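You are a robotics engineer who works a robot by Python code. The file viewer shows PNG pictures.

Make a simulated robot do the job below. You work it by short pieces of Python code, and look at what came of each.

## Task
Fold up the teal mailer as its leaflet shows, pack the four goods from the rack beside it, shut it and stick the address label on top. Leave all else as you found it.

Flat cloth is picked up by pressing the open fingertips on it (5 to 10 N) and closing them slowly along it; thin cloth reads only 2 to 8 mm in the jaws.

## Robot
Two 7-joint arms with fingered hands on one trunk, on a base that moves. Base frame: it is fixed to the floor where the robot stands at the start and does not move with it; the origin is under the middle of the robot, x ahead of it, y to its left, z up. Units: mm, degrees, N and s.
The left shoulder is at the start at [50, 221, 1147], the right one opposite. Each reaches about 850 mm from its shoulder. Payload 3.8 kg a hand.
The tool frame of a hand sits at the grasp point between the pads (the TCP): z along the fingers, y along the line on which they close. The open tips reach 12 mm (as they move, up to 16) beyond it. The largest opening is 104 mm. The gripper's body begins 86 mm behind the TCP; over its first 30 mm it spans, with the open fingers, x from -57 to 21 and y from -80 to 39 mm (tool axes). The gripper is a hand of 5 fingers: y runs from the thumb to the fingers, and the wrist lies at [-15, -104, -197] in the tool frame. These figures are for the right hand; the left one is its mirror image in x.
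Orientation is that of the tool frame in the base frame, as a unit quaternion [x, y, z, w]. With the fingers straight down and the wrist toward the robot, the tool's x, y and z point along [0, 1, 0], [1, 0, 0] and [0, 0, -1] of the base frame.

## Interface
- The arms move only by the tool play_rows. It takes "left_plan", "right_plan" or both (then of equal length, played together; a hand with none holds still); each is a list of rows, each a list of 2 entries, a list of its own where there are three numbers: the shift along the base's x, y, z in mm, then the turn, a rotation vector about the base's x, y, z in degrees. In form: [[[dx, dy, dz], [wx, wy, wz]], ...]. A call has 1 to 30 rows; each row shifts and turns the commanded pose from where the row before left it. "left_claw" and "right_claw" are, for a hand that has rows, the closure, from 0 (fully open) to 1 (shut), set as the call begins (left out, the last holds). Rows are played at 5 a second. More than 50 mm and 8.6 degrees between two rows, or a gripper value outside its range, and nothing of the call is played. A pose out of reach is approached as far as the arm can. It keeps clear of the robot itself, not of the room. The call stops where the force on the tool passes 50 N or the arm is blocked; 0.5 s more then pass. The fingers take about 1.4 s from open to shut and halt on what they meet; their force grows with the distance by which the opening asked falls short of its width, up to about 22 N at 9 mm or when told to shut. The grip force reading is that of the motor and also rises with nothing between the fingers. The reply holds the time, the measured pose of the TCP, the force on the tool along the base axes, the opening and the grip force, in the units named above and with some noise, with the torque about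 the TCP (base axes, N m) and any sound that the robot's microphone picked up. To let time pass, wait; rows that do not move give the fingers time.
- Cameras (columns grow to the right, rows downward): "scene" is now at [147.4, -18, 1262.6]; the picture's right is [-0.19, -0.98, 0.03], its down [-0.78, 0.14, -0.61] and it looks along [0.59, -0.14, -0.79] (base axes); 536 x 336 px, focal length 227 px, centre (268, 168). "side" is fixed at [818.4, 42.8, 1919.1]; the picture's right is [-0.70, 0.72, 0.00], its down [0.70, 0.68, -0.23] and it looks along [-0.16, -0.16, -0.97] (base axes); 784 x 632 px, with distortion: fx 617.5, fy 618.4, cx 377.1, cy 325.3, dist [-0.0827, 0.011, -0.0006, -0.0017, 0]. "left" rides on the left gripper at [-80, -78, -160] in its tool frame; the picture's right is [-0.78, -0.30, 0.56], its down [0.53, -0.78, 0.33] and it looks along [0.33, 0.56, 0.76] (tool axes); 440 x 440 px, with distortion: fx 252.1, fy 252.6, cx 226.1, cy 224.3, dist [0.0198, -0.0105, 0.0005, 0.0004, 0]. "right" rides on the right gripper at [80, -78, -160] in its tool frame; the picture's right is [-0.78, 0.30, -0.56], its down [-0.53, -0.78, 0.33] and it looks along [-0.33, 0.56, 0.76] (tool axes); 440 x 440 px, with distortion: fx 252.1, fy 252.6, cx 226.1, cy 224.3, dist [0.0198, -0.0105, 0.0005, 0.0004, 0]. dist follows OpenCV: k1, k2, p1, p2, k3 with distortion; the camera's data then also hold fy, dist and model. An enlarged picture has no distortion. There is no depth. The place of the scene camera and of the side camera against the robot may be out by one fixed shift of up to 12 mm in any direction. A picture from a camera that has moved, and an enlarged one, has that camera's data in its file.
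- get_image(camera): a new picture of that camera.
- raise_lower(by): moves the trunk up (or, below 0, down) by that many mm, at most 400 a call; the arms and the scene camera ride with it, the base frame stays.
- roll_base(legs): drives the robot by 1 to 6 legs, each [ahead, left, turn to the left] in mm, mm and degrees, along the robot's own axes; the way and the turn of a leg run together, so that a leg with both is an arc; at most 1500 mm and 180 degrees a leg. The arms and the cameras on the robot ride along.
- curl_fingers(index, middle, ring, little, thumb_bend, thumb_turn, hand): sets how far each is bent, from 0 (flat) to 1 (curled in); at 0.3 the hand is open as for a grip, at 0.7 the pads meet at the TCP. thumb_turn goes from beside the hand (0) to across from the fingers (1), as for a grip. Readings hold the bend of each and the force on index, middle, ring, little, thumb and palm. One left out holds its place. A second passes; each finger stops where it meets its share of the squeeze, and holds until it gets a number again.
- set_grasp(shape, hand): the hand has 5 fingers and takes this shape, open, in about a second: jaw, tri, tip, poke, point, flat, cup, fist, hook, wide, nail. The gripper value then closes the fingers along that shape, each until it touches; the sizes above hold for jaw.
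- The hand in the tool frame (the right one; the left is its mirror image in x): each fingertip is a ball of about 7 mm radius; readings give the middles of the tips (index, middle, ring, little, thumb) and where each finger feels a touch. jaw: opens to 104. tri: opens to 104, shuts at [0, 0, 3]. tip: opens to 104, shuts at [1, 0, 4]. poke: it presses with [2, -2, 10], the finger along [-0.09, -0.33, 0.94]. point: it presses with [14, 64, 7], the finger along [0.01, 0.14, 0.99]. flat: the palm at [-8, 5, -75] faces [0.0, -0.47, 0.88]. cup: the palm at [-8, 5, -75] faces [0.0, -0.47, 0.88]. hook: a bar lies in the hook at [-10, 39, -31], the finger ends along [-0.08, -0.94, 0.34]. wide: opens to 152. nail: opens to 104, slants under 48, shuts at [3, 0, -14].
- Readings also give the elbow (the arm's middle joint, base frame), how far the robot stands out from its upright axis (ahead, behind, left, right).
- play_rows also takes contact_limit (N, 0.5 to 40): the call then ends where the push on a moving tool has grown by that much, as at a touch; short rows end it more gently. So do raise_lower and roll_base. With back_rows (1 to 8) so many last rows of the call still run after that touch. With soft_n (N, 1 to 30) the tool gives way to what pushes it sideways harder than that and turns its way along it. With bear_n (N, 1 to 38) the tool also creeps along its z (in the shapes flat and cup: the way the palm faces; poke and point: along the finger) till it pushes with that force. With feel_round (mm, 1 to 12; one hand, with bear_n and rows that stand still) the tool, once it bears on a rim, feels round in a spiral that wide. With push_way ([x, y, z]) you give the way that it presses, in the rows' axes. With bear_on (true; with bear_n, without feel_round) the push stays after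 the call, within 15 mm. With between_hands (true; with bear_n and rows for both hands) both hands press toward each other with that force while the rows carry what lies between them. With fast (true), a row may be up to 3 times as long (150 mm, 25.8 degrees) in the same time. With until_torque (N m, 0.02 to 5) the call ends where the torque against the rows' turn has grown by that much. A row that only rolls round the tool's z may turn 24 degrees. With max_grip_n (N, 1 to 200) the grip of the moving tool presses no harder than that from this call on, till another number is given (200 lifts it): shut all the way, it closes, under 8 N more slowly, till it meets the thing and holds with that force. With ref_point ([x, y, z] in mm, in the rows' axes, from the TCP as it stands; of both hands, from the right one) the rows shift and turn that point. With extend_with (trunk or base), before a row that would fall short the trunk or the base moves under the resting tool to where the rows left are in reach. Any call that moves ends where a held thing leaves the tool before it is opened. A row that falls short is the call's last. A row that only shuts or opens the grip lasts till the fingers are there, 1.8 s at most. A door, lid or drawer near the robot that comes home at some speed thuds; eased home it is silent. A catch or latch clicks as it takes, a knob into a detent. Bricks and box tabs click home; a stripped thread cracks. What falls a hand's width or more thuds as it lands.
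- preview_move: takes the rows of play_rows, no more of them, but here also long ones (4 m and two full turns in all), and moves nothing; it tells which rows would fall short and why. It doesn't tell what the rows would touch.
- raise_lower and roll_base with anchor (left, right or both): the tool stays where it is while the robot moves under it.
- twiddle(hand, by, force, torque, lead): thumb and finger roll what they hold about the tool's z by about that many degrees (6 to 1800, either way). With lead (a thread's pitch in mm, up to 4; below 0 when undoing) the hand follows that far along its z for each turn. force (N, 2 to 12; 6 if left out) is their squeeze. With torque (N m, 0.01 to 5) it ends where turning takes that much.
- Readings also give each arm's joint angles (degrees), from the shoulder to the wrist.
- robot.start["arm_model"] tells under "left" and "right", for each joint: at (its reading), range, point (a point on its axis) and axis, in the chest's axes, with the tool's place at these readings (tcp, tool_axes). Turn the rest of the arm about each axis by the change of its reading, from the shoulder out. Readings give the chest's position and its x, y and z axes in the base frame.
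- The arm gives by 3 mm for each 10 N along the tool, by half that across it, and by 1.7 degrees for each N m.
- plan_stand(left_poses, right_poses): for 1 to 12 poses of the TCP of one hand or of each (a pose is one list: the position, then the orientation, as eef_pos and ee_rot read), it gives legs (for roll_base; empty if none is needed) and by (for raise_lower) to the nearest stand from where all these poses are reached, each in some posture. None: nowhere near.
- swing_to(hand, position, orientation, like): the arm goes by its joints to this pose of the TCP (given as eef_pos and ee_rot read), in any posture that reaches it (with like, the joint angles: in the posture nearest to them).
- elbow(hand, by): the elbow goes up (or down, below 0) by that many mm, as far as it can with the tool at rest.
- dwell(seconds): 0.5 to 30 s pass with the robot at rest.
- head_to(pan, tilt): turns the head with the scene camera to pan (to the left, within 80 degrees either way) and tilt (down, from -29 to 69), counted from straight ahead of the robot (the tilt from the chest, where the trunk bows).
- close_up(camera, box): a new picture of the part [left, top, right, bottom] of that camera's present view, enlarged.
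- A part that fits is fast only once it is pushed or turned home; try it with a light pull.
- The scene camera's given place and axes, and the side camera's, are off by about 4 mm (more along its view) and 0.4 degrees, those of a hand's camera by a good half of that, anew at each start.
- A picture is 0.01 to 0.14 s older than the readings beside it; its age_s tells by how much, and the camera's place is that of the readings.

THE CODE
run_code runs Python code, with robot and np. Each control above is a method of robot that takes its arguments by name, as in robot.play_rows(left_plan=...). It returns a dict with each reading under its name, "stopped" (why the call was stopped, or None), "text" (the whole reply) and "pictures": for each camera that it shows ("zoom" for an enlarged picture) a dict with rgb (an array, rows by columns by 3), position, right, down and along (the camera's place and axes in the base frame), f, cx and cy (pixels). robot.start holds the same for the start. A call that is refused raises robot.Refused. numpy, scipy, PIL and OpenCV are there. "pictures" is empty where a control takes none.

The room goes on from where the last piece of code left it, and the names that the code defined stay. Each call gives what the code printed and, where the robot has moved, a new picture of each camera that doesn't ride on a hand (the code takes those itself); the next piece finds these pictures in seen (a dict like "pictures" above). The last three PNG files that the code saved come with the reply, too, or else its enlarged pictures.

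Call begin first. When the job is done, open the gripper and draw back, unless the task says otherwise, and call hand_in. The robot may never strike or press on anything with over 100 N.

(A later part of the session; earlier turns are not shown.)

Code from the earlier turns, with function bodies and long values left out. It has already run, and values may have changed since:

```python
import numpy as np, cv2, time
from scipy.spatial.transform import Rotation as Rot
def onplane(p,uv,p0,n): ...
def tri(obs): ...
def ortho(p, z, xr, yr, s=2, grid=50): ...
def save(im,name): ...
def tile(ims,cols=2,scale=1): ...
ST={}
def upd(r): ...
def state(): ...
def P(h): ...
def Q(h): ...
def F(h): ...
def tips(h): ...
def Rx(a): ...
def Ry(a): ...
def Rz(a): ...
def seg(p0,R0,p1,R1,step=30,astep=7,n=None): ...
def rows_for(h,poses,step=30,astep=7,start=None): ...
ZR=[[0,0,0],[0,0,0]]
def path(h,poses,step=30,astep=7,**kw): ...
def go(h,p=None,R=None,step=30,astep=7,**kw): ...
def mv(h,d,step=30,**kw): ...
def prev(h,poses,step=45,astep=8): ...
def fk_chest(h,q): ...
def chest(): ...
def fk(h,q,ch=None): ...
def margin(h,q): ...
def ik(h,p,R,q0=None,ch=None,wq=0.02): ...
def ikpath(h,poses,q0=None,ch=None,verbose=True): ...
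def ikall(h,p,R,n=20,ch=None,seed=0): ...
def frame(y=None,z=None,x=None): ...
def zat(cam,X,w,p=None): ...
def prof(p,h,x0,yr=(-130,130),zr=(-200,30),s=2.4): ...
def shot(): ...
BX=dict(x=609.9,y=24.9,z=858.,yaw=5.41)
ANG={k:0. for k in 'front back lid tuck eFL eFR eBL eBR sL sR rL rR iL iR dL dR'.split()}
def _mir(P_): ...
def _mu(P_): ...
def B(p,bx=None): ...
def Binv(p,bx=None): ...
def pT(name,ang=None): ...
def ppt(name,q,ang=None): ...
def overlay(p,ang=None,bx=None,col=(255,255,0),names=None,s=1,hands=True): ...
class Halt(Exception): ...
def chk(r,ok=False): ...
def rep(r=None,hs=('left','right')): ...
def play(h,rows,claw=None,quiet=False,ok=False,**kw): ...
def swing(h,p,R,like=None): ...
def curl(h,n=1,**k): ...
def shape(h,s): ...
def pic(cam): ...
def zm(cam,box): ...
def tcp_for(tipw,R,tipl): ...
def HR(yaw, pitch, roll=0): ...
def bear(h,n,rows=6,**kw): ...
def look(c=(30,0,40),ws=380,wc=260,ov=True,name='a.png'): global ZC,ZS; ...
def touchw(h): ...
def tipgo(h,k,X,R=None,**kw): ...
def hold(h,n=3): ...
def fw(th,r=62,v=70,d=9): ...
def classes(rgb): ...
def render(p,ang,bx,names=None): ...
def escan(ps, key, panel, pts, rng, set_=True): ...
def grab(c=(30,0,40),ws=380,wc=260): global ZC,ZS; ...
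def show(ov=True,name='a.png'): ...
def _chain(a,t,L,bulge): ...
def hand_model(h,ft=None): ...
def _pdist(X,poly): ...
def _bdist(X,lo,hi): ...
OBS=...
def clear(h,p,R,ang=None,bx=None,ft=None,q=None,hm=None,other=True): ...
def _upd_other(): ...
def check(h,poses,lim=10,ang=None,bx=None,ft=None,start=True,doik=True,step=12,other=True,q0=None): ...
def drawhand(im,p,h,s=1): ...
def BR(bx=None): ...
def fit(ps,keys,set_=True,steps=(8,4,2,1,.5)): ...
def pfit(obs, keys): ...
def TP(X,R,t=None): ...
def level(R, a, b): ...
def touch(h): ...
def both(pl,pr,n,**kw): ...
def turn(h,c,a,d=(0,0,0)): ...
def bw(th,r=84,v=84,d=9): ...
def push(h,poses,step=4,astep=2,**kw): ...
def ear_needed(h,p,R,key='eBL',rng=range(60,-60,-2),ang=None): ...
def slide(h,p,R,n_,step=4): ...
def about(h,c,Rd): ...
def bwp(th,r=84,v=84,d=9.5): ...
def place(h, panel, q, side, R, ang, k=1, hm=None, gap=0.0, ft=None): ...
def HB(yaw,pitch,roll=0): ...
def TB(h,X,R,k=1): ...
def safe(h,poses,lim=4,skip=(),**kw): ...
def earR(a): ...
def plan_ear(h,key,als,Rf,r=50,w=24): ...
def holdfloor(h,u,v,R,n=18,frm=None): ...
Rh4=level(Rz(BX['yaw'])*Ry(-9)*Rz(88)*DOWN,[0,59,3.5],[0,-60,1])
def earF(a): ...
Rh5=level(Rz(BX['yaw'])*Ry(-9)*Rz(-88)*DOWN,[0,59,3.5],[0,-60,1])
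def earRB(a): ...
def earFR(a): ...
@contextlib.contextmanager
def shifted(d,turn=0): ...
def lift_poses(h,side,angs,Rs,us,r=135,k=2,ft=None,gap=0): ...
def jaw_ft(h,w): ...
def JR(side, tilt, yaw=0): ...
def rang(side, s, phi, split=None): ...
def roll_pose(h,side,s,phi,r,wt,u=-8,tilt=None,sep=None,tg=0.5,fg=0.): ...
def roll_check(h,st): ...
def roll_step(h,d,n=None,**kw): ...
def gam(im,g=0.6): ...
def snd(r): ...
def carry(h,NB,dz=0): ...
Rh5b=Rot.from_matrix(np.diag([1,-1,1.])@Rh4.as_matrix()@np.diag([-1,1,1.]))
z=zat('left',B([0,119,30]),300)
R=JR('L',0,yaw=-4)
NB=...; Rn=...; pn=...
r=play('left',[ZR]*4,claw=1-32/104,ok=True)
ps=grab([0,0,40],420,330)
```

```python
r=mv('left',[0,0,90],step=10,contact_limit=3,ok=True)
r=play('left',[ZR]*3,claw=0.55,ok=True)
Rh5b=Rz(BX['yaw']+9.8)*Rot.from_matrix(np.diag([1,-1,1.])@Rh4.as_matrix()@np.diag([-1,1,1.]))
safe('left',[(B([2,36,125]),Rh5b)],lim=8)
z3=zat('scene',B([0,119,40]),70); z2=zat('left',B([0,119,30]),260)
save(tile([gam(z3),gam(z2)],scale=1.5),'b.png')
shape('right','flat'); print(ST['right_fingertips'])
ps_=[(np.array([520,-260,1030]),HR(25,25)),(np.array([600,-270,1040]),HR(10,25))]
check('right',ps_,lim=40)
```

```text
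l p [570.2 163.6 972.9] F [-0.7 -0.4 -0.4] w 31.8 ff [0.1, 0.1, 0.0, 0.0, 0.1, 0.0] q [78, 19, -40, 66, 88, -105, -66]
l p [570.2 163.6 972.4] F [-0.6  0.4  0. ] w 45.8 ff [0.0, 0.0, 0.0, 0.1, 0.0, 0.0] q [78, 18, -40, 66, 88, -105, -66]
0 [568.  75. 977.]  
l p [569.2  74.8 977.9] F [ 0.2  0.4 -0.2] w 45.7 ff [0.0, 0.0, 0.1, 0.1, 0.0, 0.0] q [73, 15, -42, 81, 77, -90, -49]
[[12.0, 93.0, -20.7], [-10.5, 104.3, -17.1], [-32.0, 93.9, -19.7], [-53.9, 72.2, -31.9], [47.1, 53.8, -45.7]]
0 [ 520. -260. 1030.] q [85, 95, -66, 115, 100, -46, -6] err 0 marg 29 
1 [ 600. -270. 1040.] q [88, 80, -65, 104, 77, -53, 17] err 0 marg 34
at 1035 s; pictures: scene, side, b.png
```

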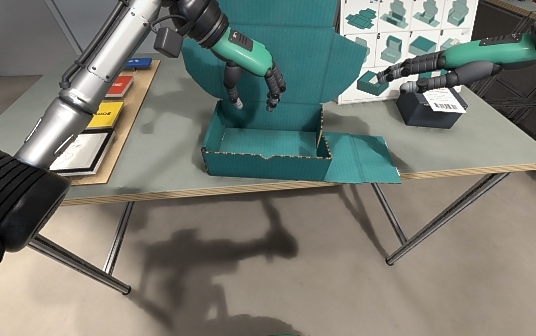

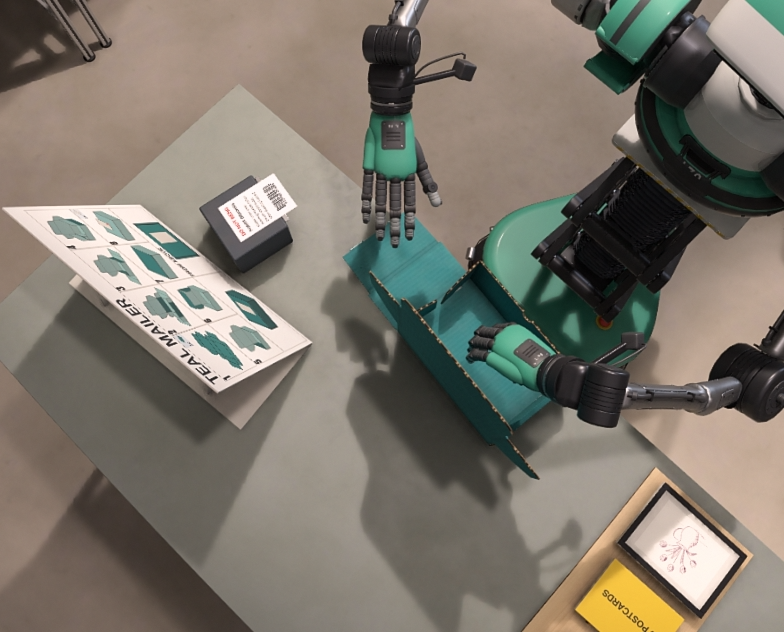

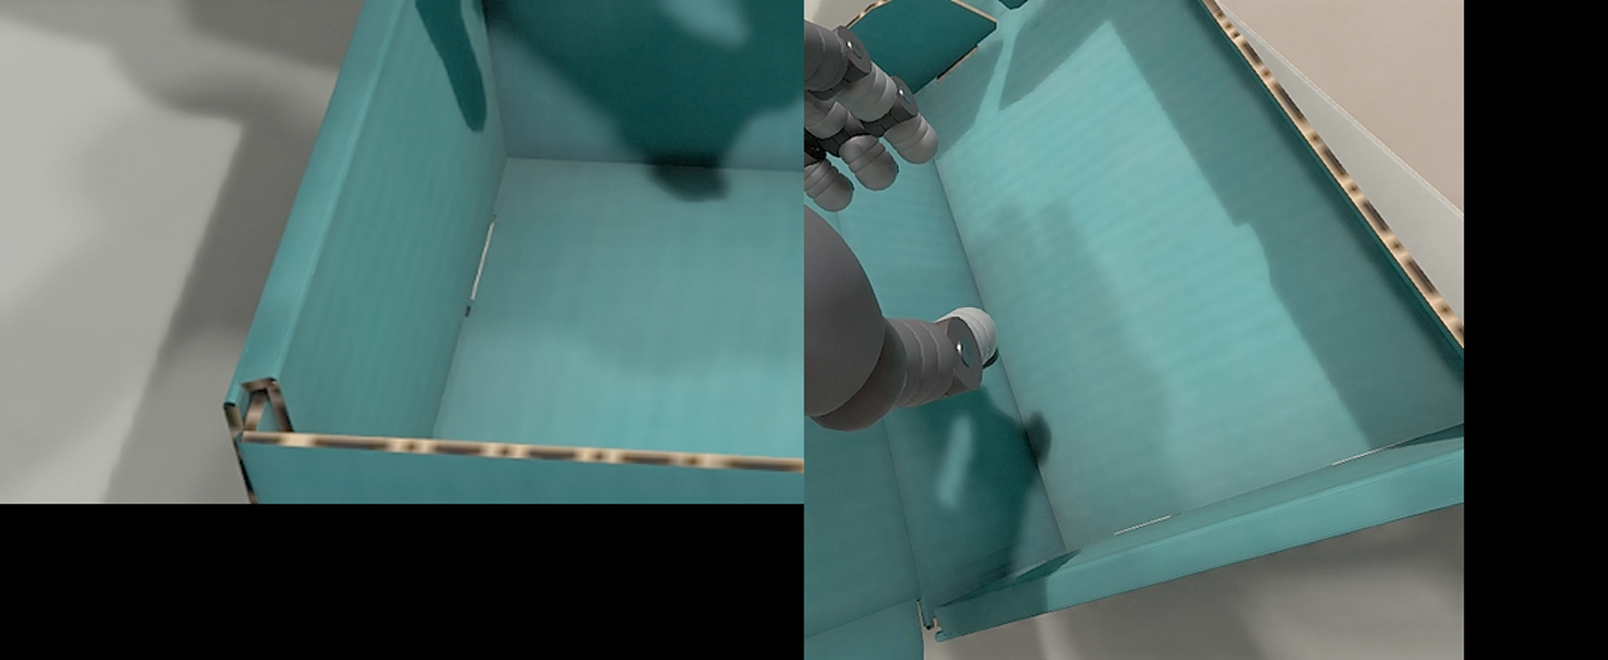

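```python
ps_=[(np.array([540,-260,1030]),HR(25,25)),(np.array([670,-280,1050]),HR(15,25))]
check('right',ps_,lim=50)
safe('right',ps_,lim=25)
if ST['right_joint angles'][1]<75:
    r=upd(robot.elbow(hand='right',by=-150)); rep(r,('right',)); print(ST['right_elbow'])
OBS['table']=([470,-700,825],[1270,750,850.4])
angs=[0,10,20,30,36,40,45,52,60,68,76,84]
Rs=[HB(45,28),HB(45,28),HB(45,28),HB(48,26),HB(50,25),HB(52,24),HB(55,24),HB(60,22),HB(66,20),HB(72,18),HB(78,17),HB(82,16)]
us=[-68,-68,-66,-55,-45,-35,-22,-8,2,10,16,20]
poses,A=lift_poses('right','R',angs,Rs,us)
U=BR().apply([1,0,0]); V=BR().apply([0,1,0])
R0=Rs[0]; pre=poses[0][0]-U*32+[0,0,-4]
check('right',[(np.array([520,-280,980]),HR(25,26)),(np.array([400,-250,920]),R0),(pre+[5,0,70],R0),(pre,R0),(poses[0][0]+[0,0,-3],R0)],lim=20)
```

```text
0 [ 540. -260. 1030.] q [85, 91, -65, 111, 99, -48, -6] err 0 marg 32 dR:middle_tip 36
1 [ 670. -280. 1050.] q [92, 66, -66, 83, 84, -54, 0] err 0 marg 40 
0 [ 540. -260. 1030.]  
1 [ 670. -280. 1050.]  
r p [ 669.9 -283.6 1051.3] F [0.1 0.5 0.2] w 0.0 ff [0.0, 0.0, 0.0, 0.1, 0.0, 0.1] q [93, 66, -67, 82, 85, -54, 0]
  > right hand out of reach, approached as far as the arm can: row 1
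r p [ 670.1 -284.1 1051.1] F [ 0.9  0.  -0.4] w 0.0 ff [0.0, 0.1, 0.0, 0.1, 0.0, 0.0] q [61, 28, 5, 82, 40, -88, -19]
[288.7, -275.0, 994.5]
0 [ 520. -280.  980.] q [30, 27, 27, 113, 54, -99, -25] err 0 marg 16 
1 [ 400. -250.  920.] q [4, 23, 40, 131, 70, -100, -33] err 0 marg 13 
2 [ 336. -232.  849.] q [-13, 7, 45, 139, 68, -95, -47] err 0 marg 5 
3 [ 331. -232.  779.] q [-18, 2, 41, 132, 65, -87, -59] err 0 marg 9 iR:ring_tip 12
4 [ 363. -237.  780.] q [-13, 5, 39, 128, 62, -87, -57] err 0 marg 16 iR:little2 2 table:ring_tip 8
at 1039 s; pictures: scene, side
```

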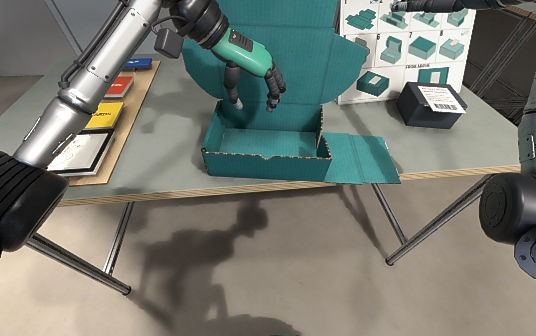

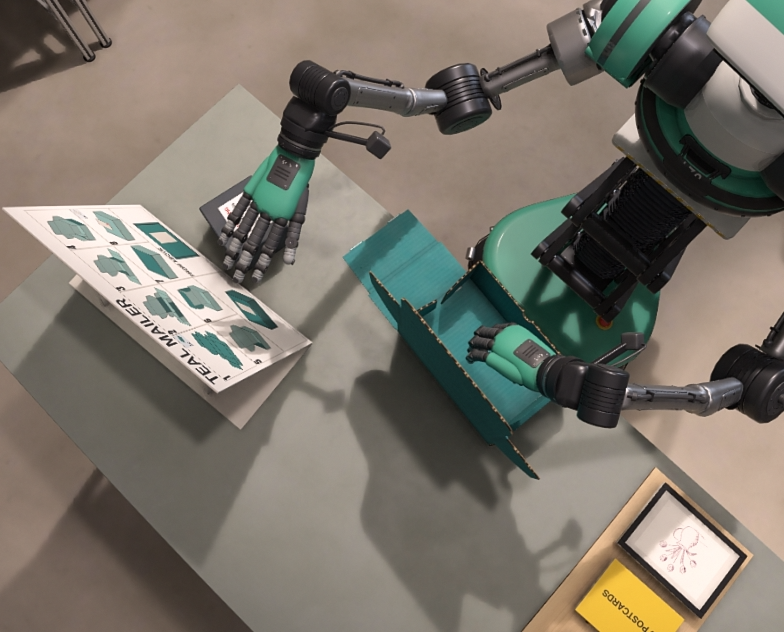

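```python
safe('right',[(np.array([520,-280,980]),HR(25,26)),(np.array([400,-250,920]),R0),(pre+[5,0,70],R0),(pre,R0)],lim=8,step=22)
check('left',[(B([2,36,40]),Rh5b),(B([2,36,14]),Rh5b)],lim=25)
safe('left',[(B([2,36,40]),Rh5b)],lim=8)
holdfloor('left',2,36,Rh5b)
r=go('right',poses[0][0]+[0,0,-3],R0,step=6,contact_limit=4,ok=True)
print(Binv(tips('right')).round().tolist())
if not r['stopped']:
    for k in (1,2,3):
        push('right',[poses[k]]); print(angs[k],F('right'),ST['right_finger forces'],F('left'))
ps=grab([0,-60,40],420,330); fit(ps,['sR']); show(True)
```

```text
0 [ 520. -280.  980.]  
1 [ 400. -250.  920.]  
2 [ 336. -232.  849.]  
3 [ 331. -232.  779.]  
r p [ 331.1 -229.1  777.5] F [-0.1  0.6 -0.2] w 0.0 ff [0.1, 0.1, 0.0, 0.0, 0.0, 0.1] q [-28, 13, 38, 132, 72, -75, -55]
0 [568.  75. 892.] q [65, 18, -45, 81, 75, -82, -54] err 0 marg 29 
1 [568.  75. 866.] q [62, 18, -46, 80, 74, -80, -56] err 0 marg 35 floor:index_tip 2 table:index_tip 4
0 [568.  75. 892.]  
l p [566.1  76.  890.1] F [-0.3 -0.1  0.3] w 45.7 ff [0.0, 0.1, 0.0, 0.0, 0.0, 0.0] q [64, 18, -44, 82, 75, -82, -54]
0 [568.  75. 892.]  
1 [568.  75. 876.]  
l p [567.1  75.8 866.4] F [-1.2  1.5 17.7] w 48.2 ff [10.2, 0.0, 0.0, 0.0, 7.4, 0.0] q [62, 17, -45, 80, 73, -80, -56]
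r p [ 363.7 -235.3  778. ] F [ 0.4 -0.6 -0.2] w 0.0 ff [0.0, 0.1, 0.0, 0.0, 0.0, 0.0] q [-21, 17, 34, 127, 70, -75, -51]
[[-102.0, -232.0, -34.0], [-77.0, -238.0, -33.0], [-67.0, -260.0, -29.0], [-68.0, -293.0, -23.0], [-151.0, -241.0, -17.0]]
10 [-0.3 -1.2  0.2] [0.0, 0.0, 0.5, 0.1, 0.0, 0.1] [-0.9  1.6 18.8]
20 [-0.2  0.1 -1.3] [0.1, 0.8, 0.2, 0.0, 0.1, 0.0] [-1.3  1.2 17.1]
30 [-0.4  0.1 -0.9] [0.0, 1.2, 0.1, 0.1, 0.0, 0.0] [-0.2  0.  17.7]
fit sR=30.0
at 1058 s; pictures: scene, side, a.png
```

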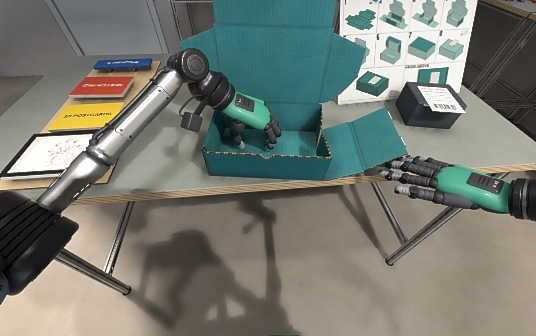

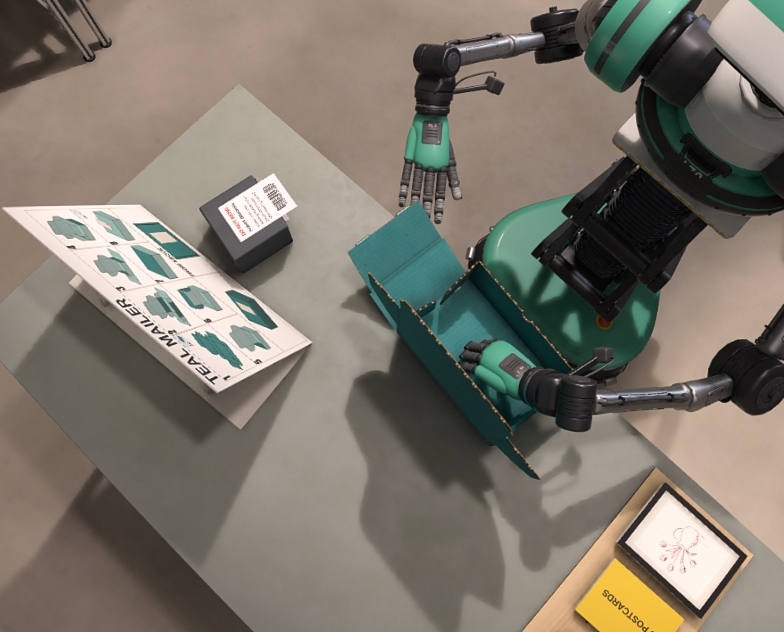

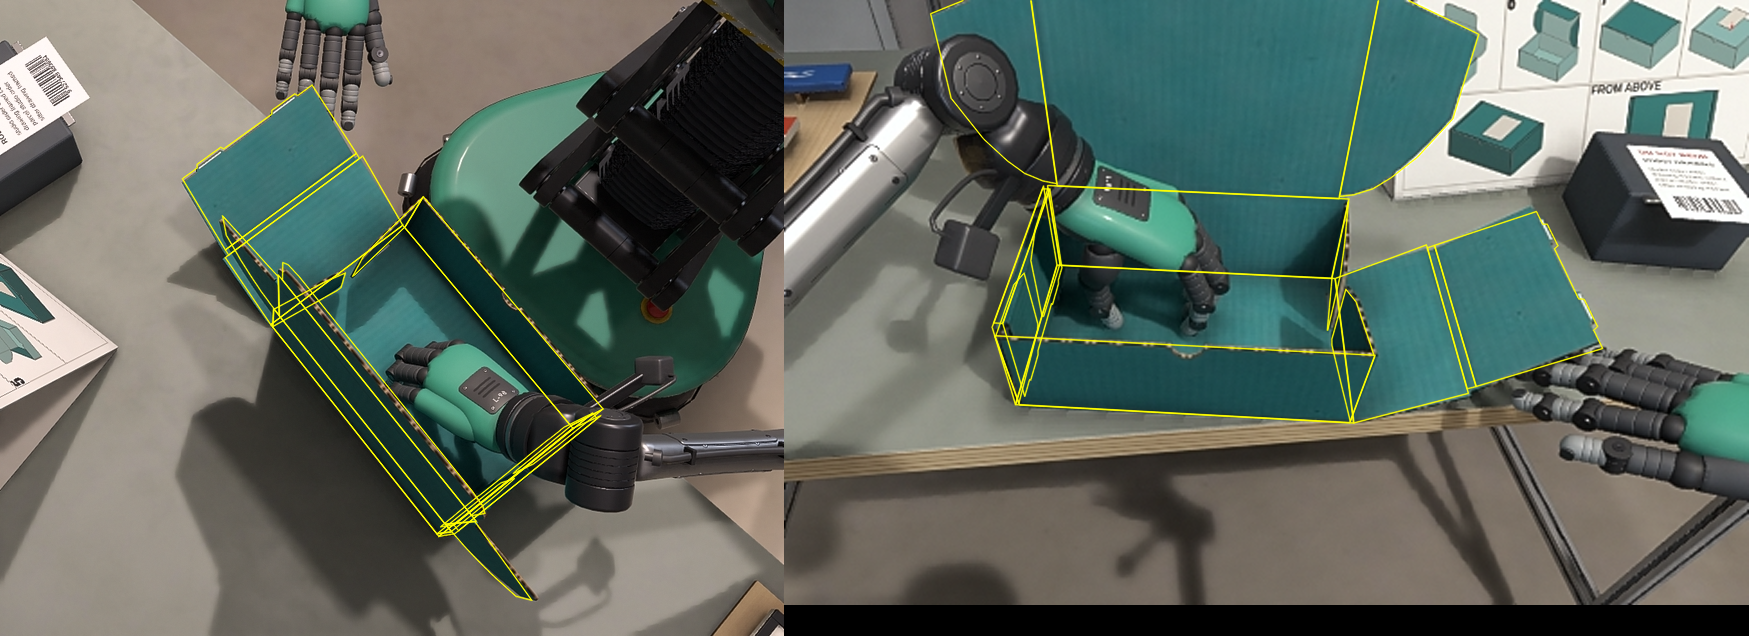

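```python
check('right',poses[4:],ang=A[4:],lim=25)
for k in range(4,len(angs)):
    push('right',[poses[k]]); print(angs[k],F('right'),ST['right_finger forces'])
seq=[(88,6,16),(90,15,16),(90,25,17),(90,35,18),(90,45,20),(90,55,22),(90,65,24),(90,75,26),(90,85,28)]
AA=[rang('R',s,phi,0.5) for s,phi,_ in seq]
pp=[place('right','iR',(0,-126.7-145),-1,HB(85,pt),an,k=1) for (s,phi,pt),an in zip(seq,AA)]
for phi in (90,110): print(clear('left',P('left'),Q('left'),rang('R',90,phi,.5))['iR'])
for (s,phi,_),p in list(zip(seq,pp)):
    push('right',[p],step=4); print(s,phi,F('right'),ST['right_finger forces'],F('left'))
ps=grab([0,-90,70],260,180); ANG.update(AA[-1]); show(True)
save(tile([pic('left'),pic('right')],scale=1.5),'b.png')
```

```text
0 [ 392. -233.  865.] q [-12, 27, 37, 129, 78, -82, -43] err 0 marg 15 sR:index_tip 24 rR:index_tip 18 iR:middle2 1
1 [ 404. -233.  871.] q [-9, 29, 36, 126, 79, -83, -44] err 0 marg 18 rR:index_tip 20 iR:index2 1
2 [ 420. -233.  881.] q [-4, 32, 33, 123, 81, -84, -44] err 0 marg 21 rR:index_tip 22 iR:middle_tip 0
3 [ 441. -230.  890.] q [2, 35, 29, 117, 85, -86, -47] err 0 marg 27 iR:middle_tip -0
4 [ 459. -225.  900.] q [9, 37, 25, 110, 89, -88, -51] err 0 marg 27 iR:middle_tip -0
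5 [ 476. -216.  908.] q [16, 37, 20, 104, 92, -91, -55] err 0 marg 24 iR:middle_tip -0
6 [ 491. -205.  916.] q [23, 38, 15, 98, 94, -94, -59] err 0 marg 21 iR:middle_tip 0
7 [ 503. -190.  921.] q [29, 37, 10, 94, 95, -96, -60] err 0 marg 19 iR:middle_tip 0
36 [-0.5 -0.9 -1.8] [0.0, 1.3, 0.1, 0.0, 0.0, 0.1]
40 [-1.2 -0.9 -0.8] [1.3, 0.1, 0.0, 0.0, 0.0, 0.1]
45 [-0.7 -1.3 -1.1] [1.4, 0.1, 0.0, 0.0, 0.1, 0.0]
52 [ 0.3  0.  -0.4] [1.1, 0.0, 0.1, 0.1, 0.0, 0.0]
60 [-0.6 -0.2  0.6] [1.0, 0.0, 0.0, 0.0, 0.0, 0.0]
68 [ 0.5 -0.1 -0.8] [0.7, 0.1, 0.0, 0.0, 0.0, 0.1]
76 [ 0.  -1.2 -0.5] [0.1, 0.9, 0.0, 0.0, 0.0, 0.0]
84 [-0.6 -0.2  0.3] [0.0, 0.7, 0.0, 0.0, 0.0, 0.0]
(30.9030503741726, 'ring0')
(24.39255361623507, 'middle1')
88 6 [ 0.2 -1.  -0.5] [0.0, 0.6, 0.0, 0.0, 0.0, 0.1] [-2.   2.3 17.2]
90 15 [ 0.2 -0.1  0.8] [0.0, 0.7, 0.0, 0.0, 0.0, 0.1] [-2.4  2.1 16.8]
90 25 [-0.5 -0.7 -1. ] [0.0, 1.1, 0.0, 0.0, 0.0, 0.0] [-2.3  1.7 17.4]
90 35 [ 0.1 -0.2 -0.1] [0.0, 1.5, 0.1, 0.1, 0.0, 0.0] [-2.4  3.  16.7]
90 45 [ 0.  -1.1  2.5] [0.0, 2.1, 0.0, 0.1, 0.1, 0.1] [-1.9  2.5 17.2]
90 55 [-0.8 -0.1  2.5] [0.0, 2.4, 0.1, 0.1, 0.0, 0.0] [-1.4  1.9 17.2]
90 65 [-0.3 -0.1  2.4] [0.0, 2.4, 0.1, 0.1, 0.0, 0.1] [-1.3  1.1 16.5]
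90 75 [-1.3  0.   1.9] [0.0, 1.9, 0.0, 0.0, 0.1, 0.0] [-1.6  1.6 18.3]
90 85 [ 1.  -1.2  2.5] [0.0, 2.0, 0.0, 0.0, 0.1, 0.1] [-1.9  2.6 17.5]
at 1080 s; pictures: scene, side, a.png, b.png
```

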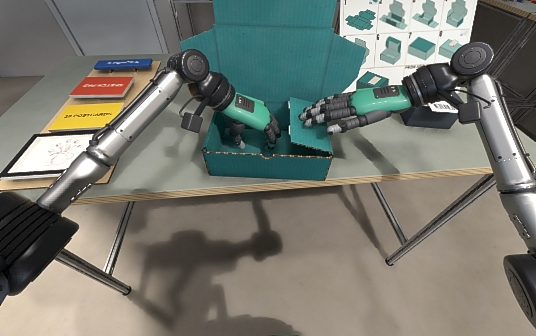

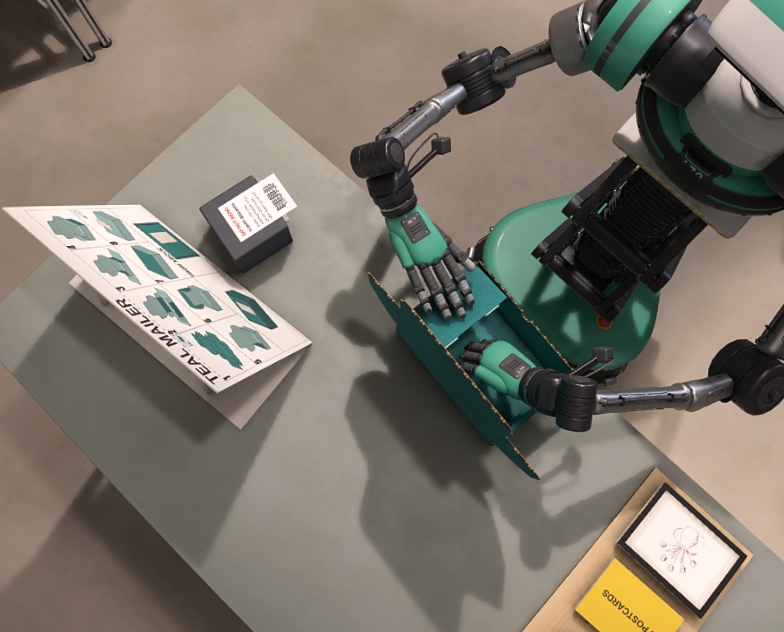

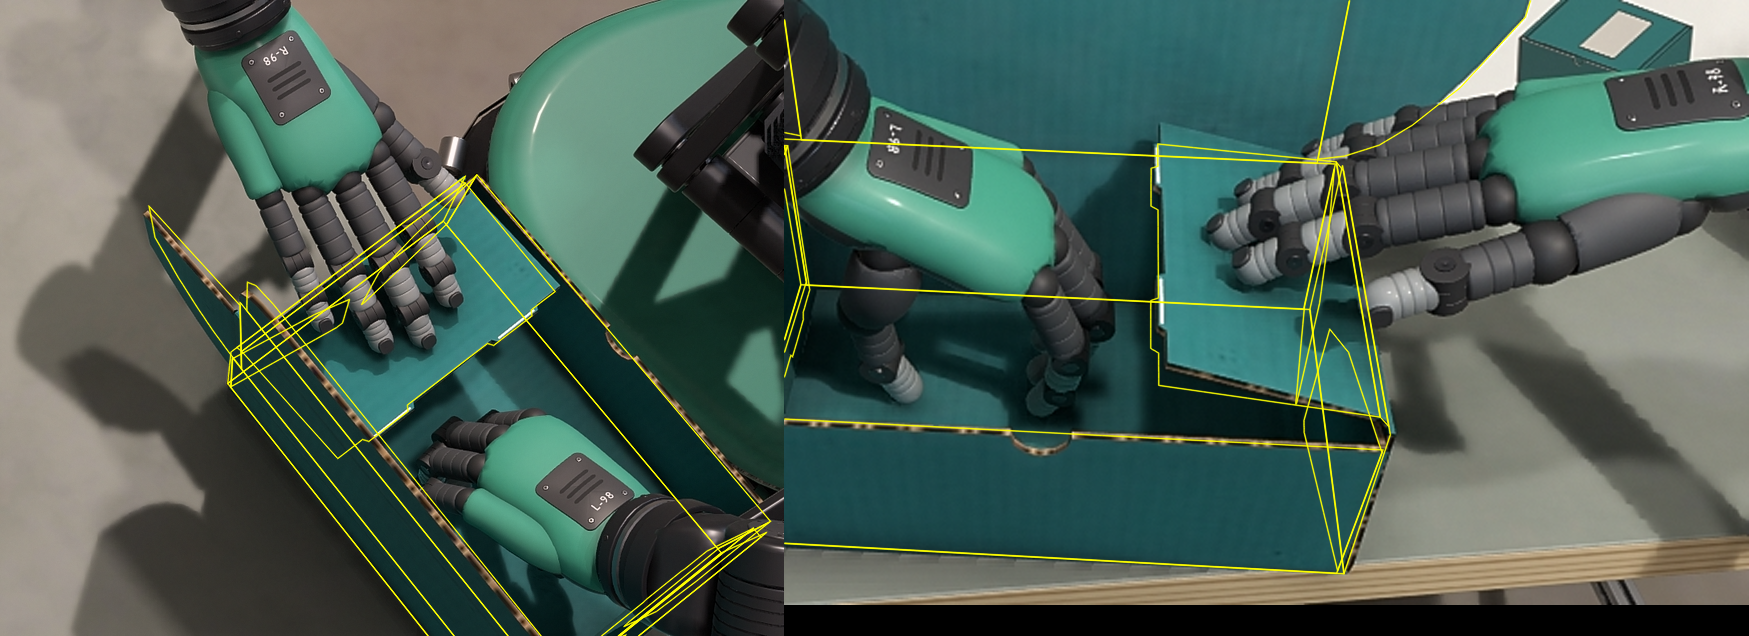

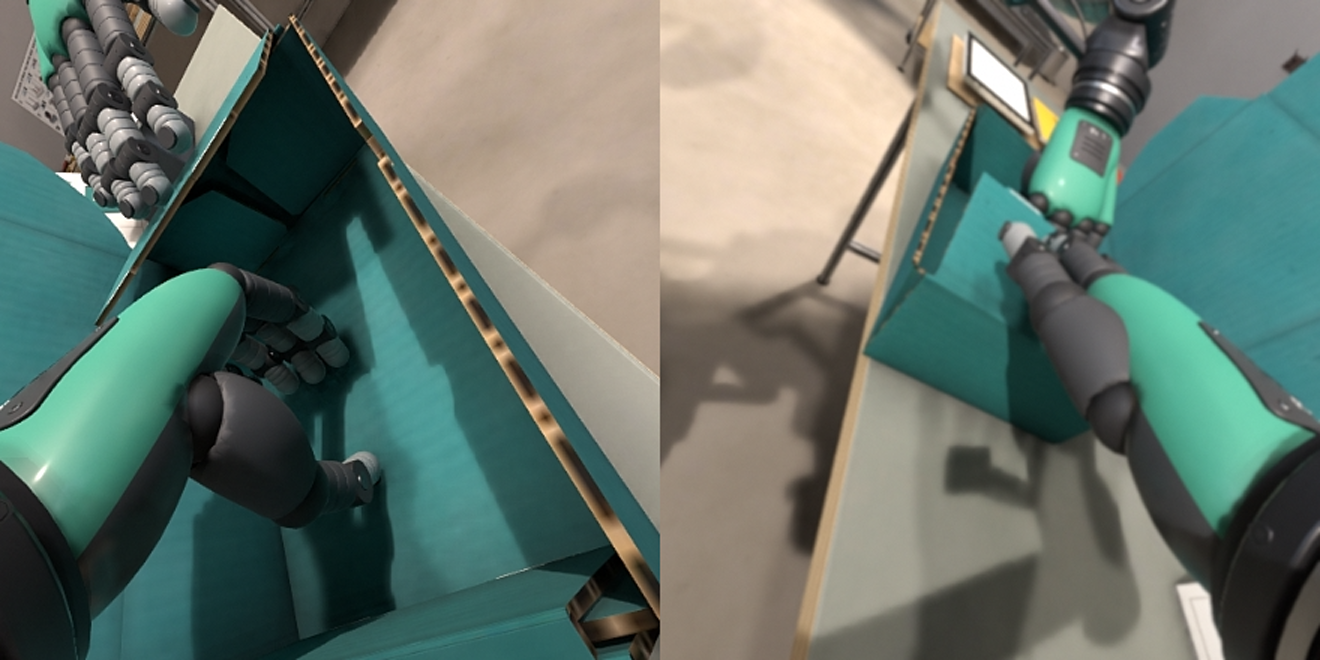

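```python
back=[pp[6],pp[4],pp[2],pp[0],place('right','iR',(0,-126.7-145),-1,HB(85,16),rang('R',72,4,.5),k=1)]
path('right',back,step=8,ok=True)
go('right',P('right')-V*40+[0,0,75]-U*10,step=15)
ANG.update(sR=68,rR=21,iR=21)
ps=grab([0,-90,70],260,180); escan(ps,'rR','iR',[(-76,-293.6),(76,-293.6)],(0,70)); show(True,'b.png')
shape('right','jaw'); play('right',[ZR]*3,claw=1-70/104); print(ST['right_fingertips'])
d85=roll_pose('right','R',90,85,55,46,tg=1.0)
stA=[roll_pose('right','R',s,phi,55,0,tilt=d85['tilt'],sep=d85['w']+15,fg=fg) for s,phi,fg in ((68,42,15),(68,42,0),(78,48,0),(88,55,0),(90,65,0),(90,75,0))]+[d85]
stB=[roll_pose('right','R',90,phi,r,wt,tg=tg) for phi,r,wt,tg in ((95,55,45,1),(105,55,44,1.2),(115,55,43,1.4),(125,55,42,1.5),(135,55,40,1.5),(145,54,38,1.5),(153,53,36,1.5),(161,52,34,1.5),(169,51,33,1.5),(175,50,32,1.5))]
roll_check('right',stA[:2]+stB[::4])
safe('right',[(stA[0]['p']-V*30+[0,0,15],stA[0]['R']),(stA[0]['p'],stA[0]['R'])],lim=5,step=15)
for d in stA[1:]:
    d['w']=70
    r=roll_step('right',d); snd(r)
    if r['stopped']: print(r['text']); break
ANG.update(stA[-1]['an'])
ps=grab([0,-110,60],220,150); show(True)
```

```text
r p [ 501.1 -217.1  925.7] F [0.6 0.4 0.3] w 96.0 ff [0.0, 0.0, 0.0, 0.1, 0.0, 0.0] q [32, 40, 9, 88, 98, -100, -64]
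r p [ 485.4 -255.4 1001.9] F [ 0.5 -0.2  0.3] w 96.0 ff [0.1, 0.0, 0.1, 0.0, 0.1, 0.1] q [37, 52, 8, 87, 110, -101, -60]
rR edge fit 17.5 per camera [17. 16.] [146.  146.6]
r p [ 485.4 -255.2 1002.2] F [ 0.6 -0.4  0.3] w 69.6 ff [0.1, 0.1, 0.0, 0.0, 0.0, 0.1] q [37, 52, 8, 87, 110, -101, -60]
[[6.2, 41.8, 3.3], [-11.3, 42.5, 3.9], [-26.6, 42.7, 0.2], [-42.5, 42.9, -13.4], [-0.1, -41.2, 3.1]]
42 [  -8. -197.  117.] tilt 38 w 71 [38, 37, 2, 84, 110, -94, -65] e0 
42 [  -8. -183.  112.] tilt 38 w 71 [38, 36, 1, 85, 109, -92, -64] e0 iR:middle_tip -1
95 [  -8. -103.   70.] tilt 33 w 68 [38, 31, -8, 90, 99, -85, -62] e0 sR:thumb_tip 1 iR:middle_tip -1
135 [  -8. -107.   49.] tilt 10 w 47 [46, 34, -20, 93, 84, -90, -52] e0 sR:thumb_tip 2 iR:middle_tip -1
169 [  -8. -120.   37.] tilt 1 w 19 [49, 35, -24, 93, 79, -93, -50] e0 eBR:middle_tip 4 eFR:index_tip 4 sR:thumb_tip 2 iR:middle_tip -1
0 [ 519. -183.  984.]  
1 [ 524. -153.  969.]  
r p [ 526.1 -153.5  967.9] F [0.9 0.2 0.1] w 70.3 ff [0.0, 0.1, 0.0, 0.0, 0.0, 0.0] q [38, 37, 2, 84, 110, -94, -64]
42 stop None w 70.3 F [ 0.2 -0.1  0.3] ff [0.1, 0.1, 0.0, 0.1, 0.1, 0.0] Fo [-1.6  2.5 17.5] err [-1.3 -0.  -0.4]
48 stop None w 68.3 F [ 0.5 -1.   0.5] ff [0.4, 0.0, 0.0, 0.0, 0.0, 0.0] Fo [-1.7  1.4 17.5] err [ 1.8 -1.7  1.2]
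55 stop None w 68.6 F [-0.7 -0.2 -0.3] ff [0.0, 0.5, 0.1, 0.0, 0.0, 0.0] Fo [-1.3  1.2 18.3] err [-1.2  0.6 -1.5]
65 stop None w 69.1 F [ 0.3 -0.4  1.8] ff [0.1, 1.1, 0.1, 0.1, 0.1, 0.1] Fo [-1.9  1.3 17. ] err [ 0.6 -0.  -0.5]
75 stop None w 69.6 F [-0.5 -1.8  0.8] ff [0.1, 1.4, 0.1, 0.0, 0.0, 0.0] Fo [-1.6  2.4 18.1] err [ 0.3 -0.2  0.3]
85 stop None w 69.8 F [ 1.  -0.5  1.7] ff [0.1, 1.9, 0.1, 0.1, 0.1, 0.0] Fo [-0.9  2.3 16.9] err [-2.5 -1.8  1.7]
at 1100 s; pictures: scene, side, b.png, a.png
```

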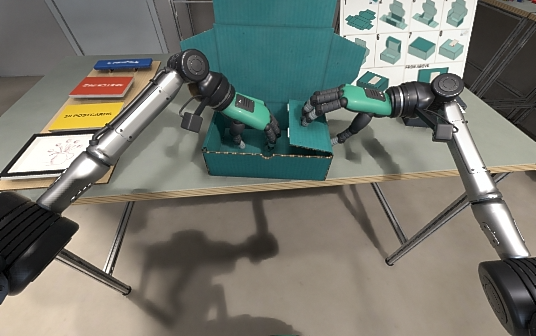

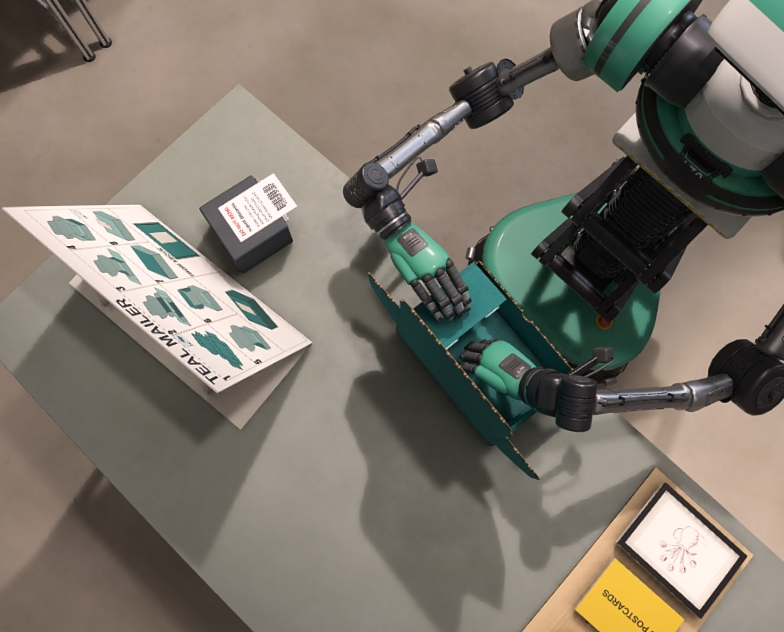

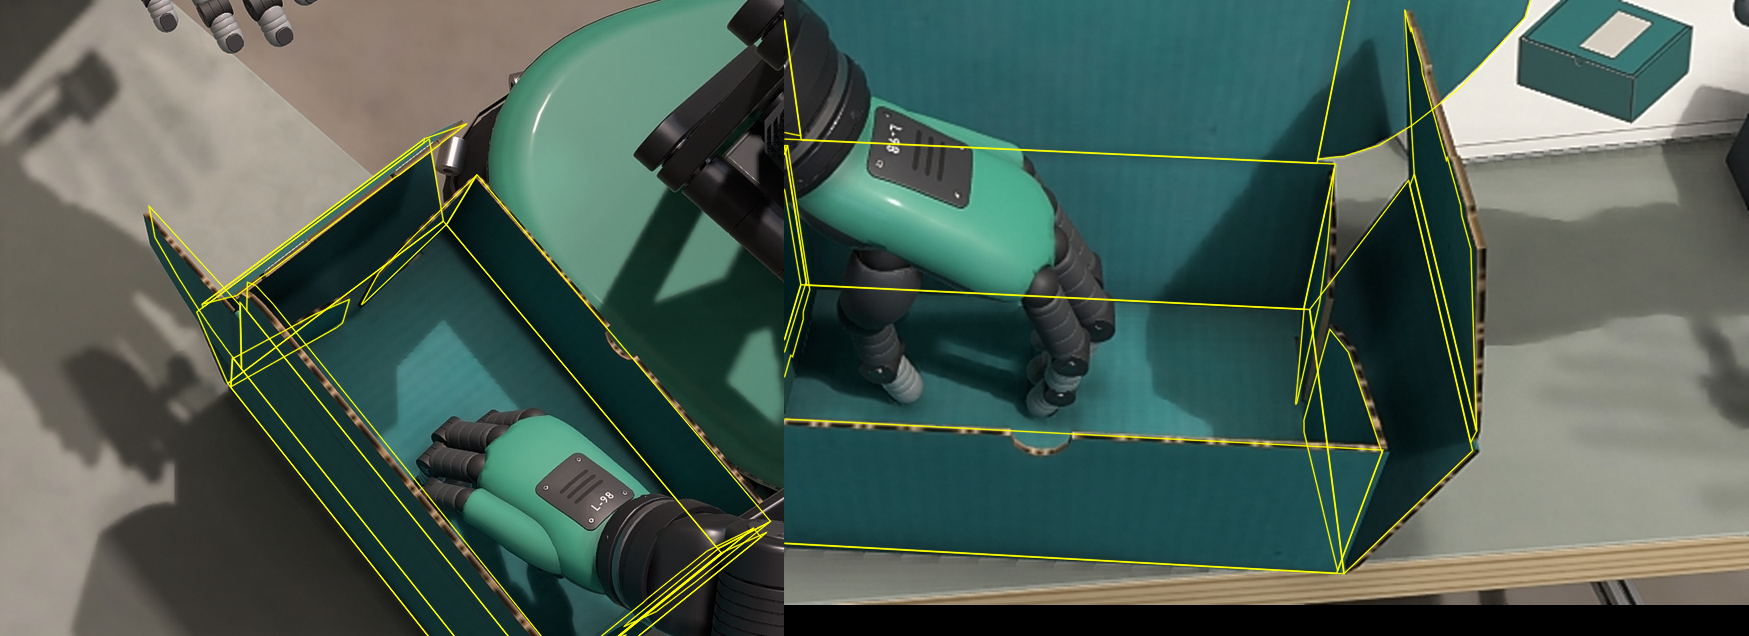

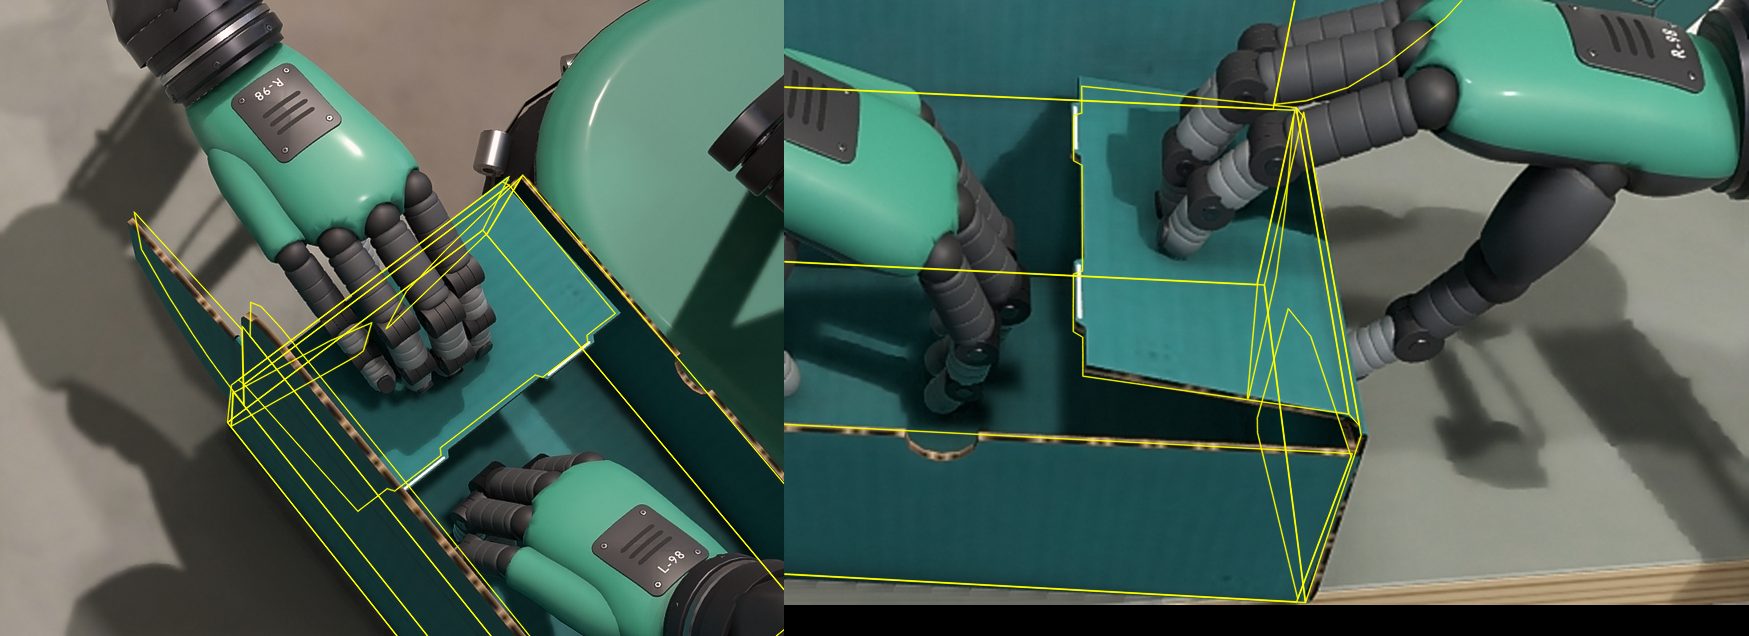

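```python
stB=[roll_pose('right','R',90,phi,r,wt,tg=tg) for phi,r,wt,tg in ((95,55,45,0),(105,55,44,0),(115,55,43,0.3),(125,55,42,0.5),(135,55,40,0.5),(145,54,38,0.8),(153,53,36,1),(161,52,34,1),(169,51,33,1),(175,50,32,1))]
for d in stB[:5]:
    r=roll_step('right',d); snd(r)
    if r['stopped']: print(r['text']); break
ANG.update(d['an'])
ps=grab([0,-110,50],220,150); show(True)
save(tile([pic('left'),pic('right')],scale=1.5),'b.png')
```

```text
95 stop None w 68.5 F [-0.2 -0.4  2.2] ff [0.5, 1.5, 0.0, 0.0, 0.1, 0.1] Fo [-0.9  2.1 17. ] err [ 1.3  1.  -1.6]
105 stop None w 62.6 F [0.  0.2 2. ] ff [0.6, 1.4, 0.0, 0.0, 0.1, 0.1] Fo [-2.1  2.2 17.8] err [-0.9  2.4  0.4]
115 stop None w 59.2 F [-0.9  2.   2.3] ff [0.8, 2.0, 0.0, 0.0, 0.1, 0.0] Fo [-1.   1.9 16.9] err [ 0.8 -1.9  2.4]
125 stop None w 53.2 F [1.7 0.4 0.4] ff [0.9, 0.9, 0.0, 0.0, 0.0, 0.1] Fo [-2.3  2.3 16.6] err [-0.  -0.  -0.6]
135 stop None w 45.9 F [0.2 1.6 2.5] ff [0.8, 1.5, 0.0, 0.1, 0.0, 0.1] Fo [-0.4  2.  16.8] err [-0.4  1.5 -0.5]
at 1105 s; pictures: scene, side, a.png, b.png
```

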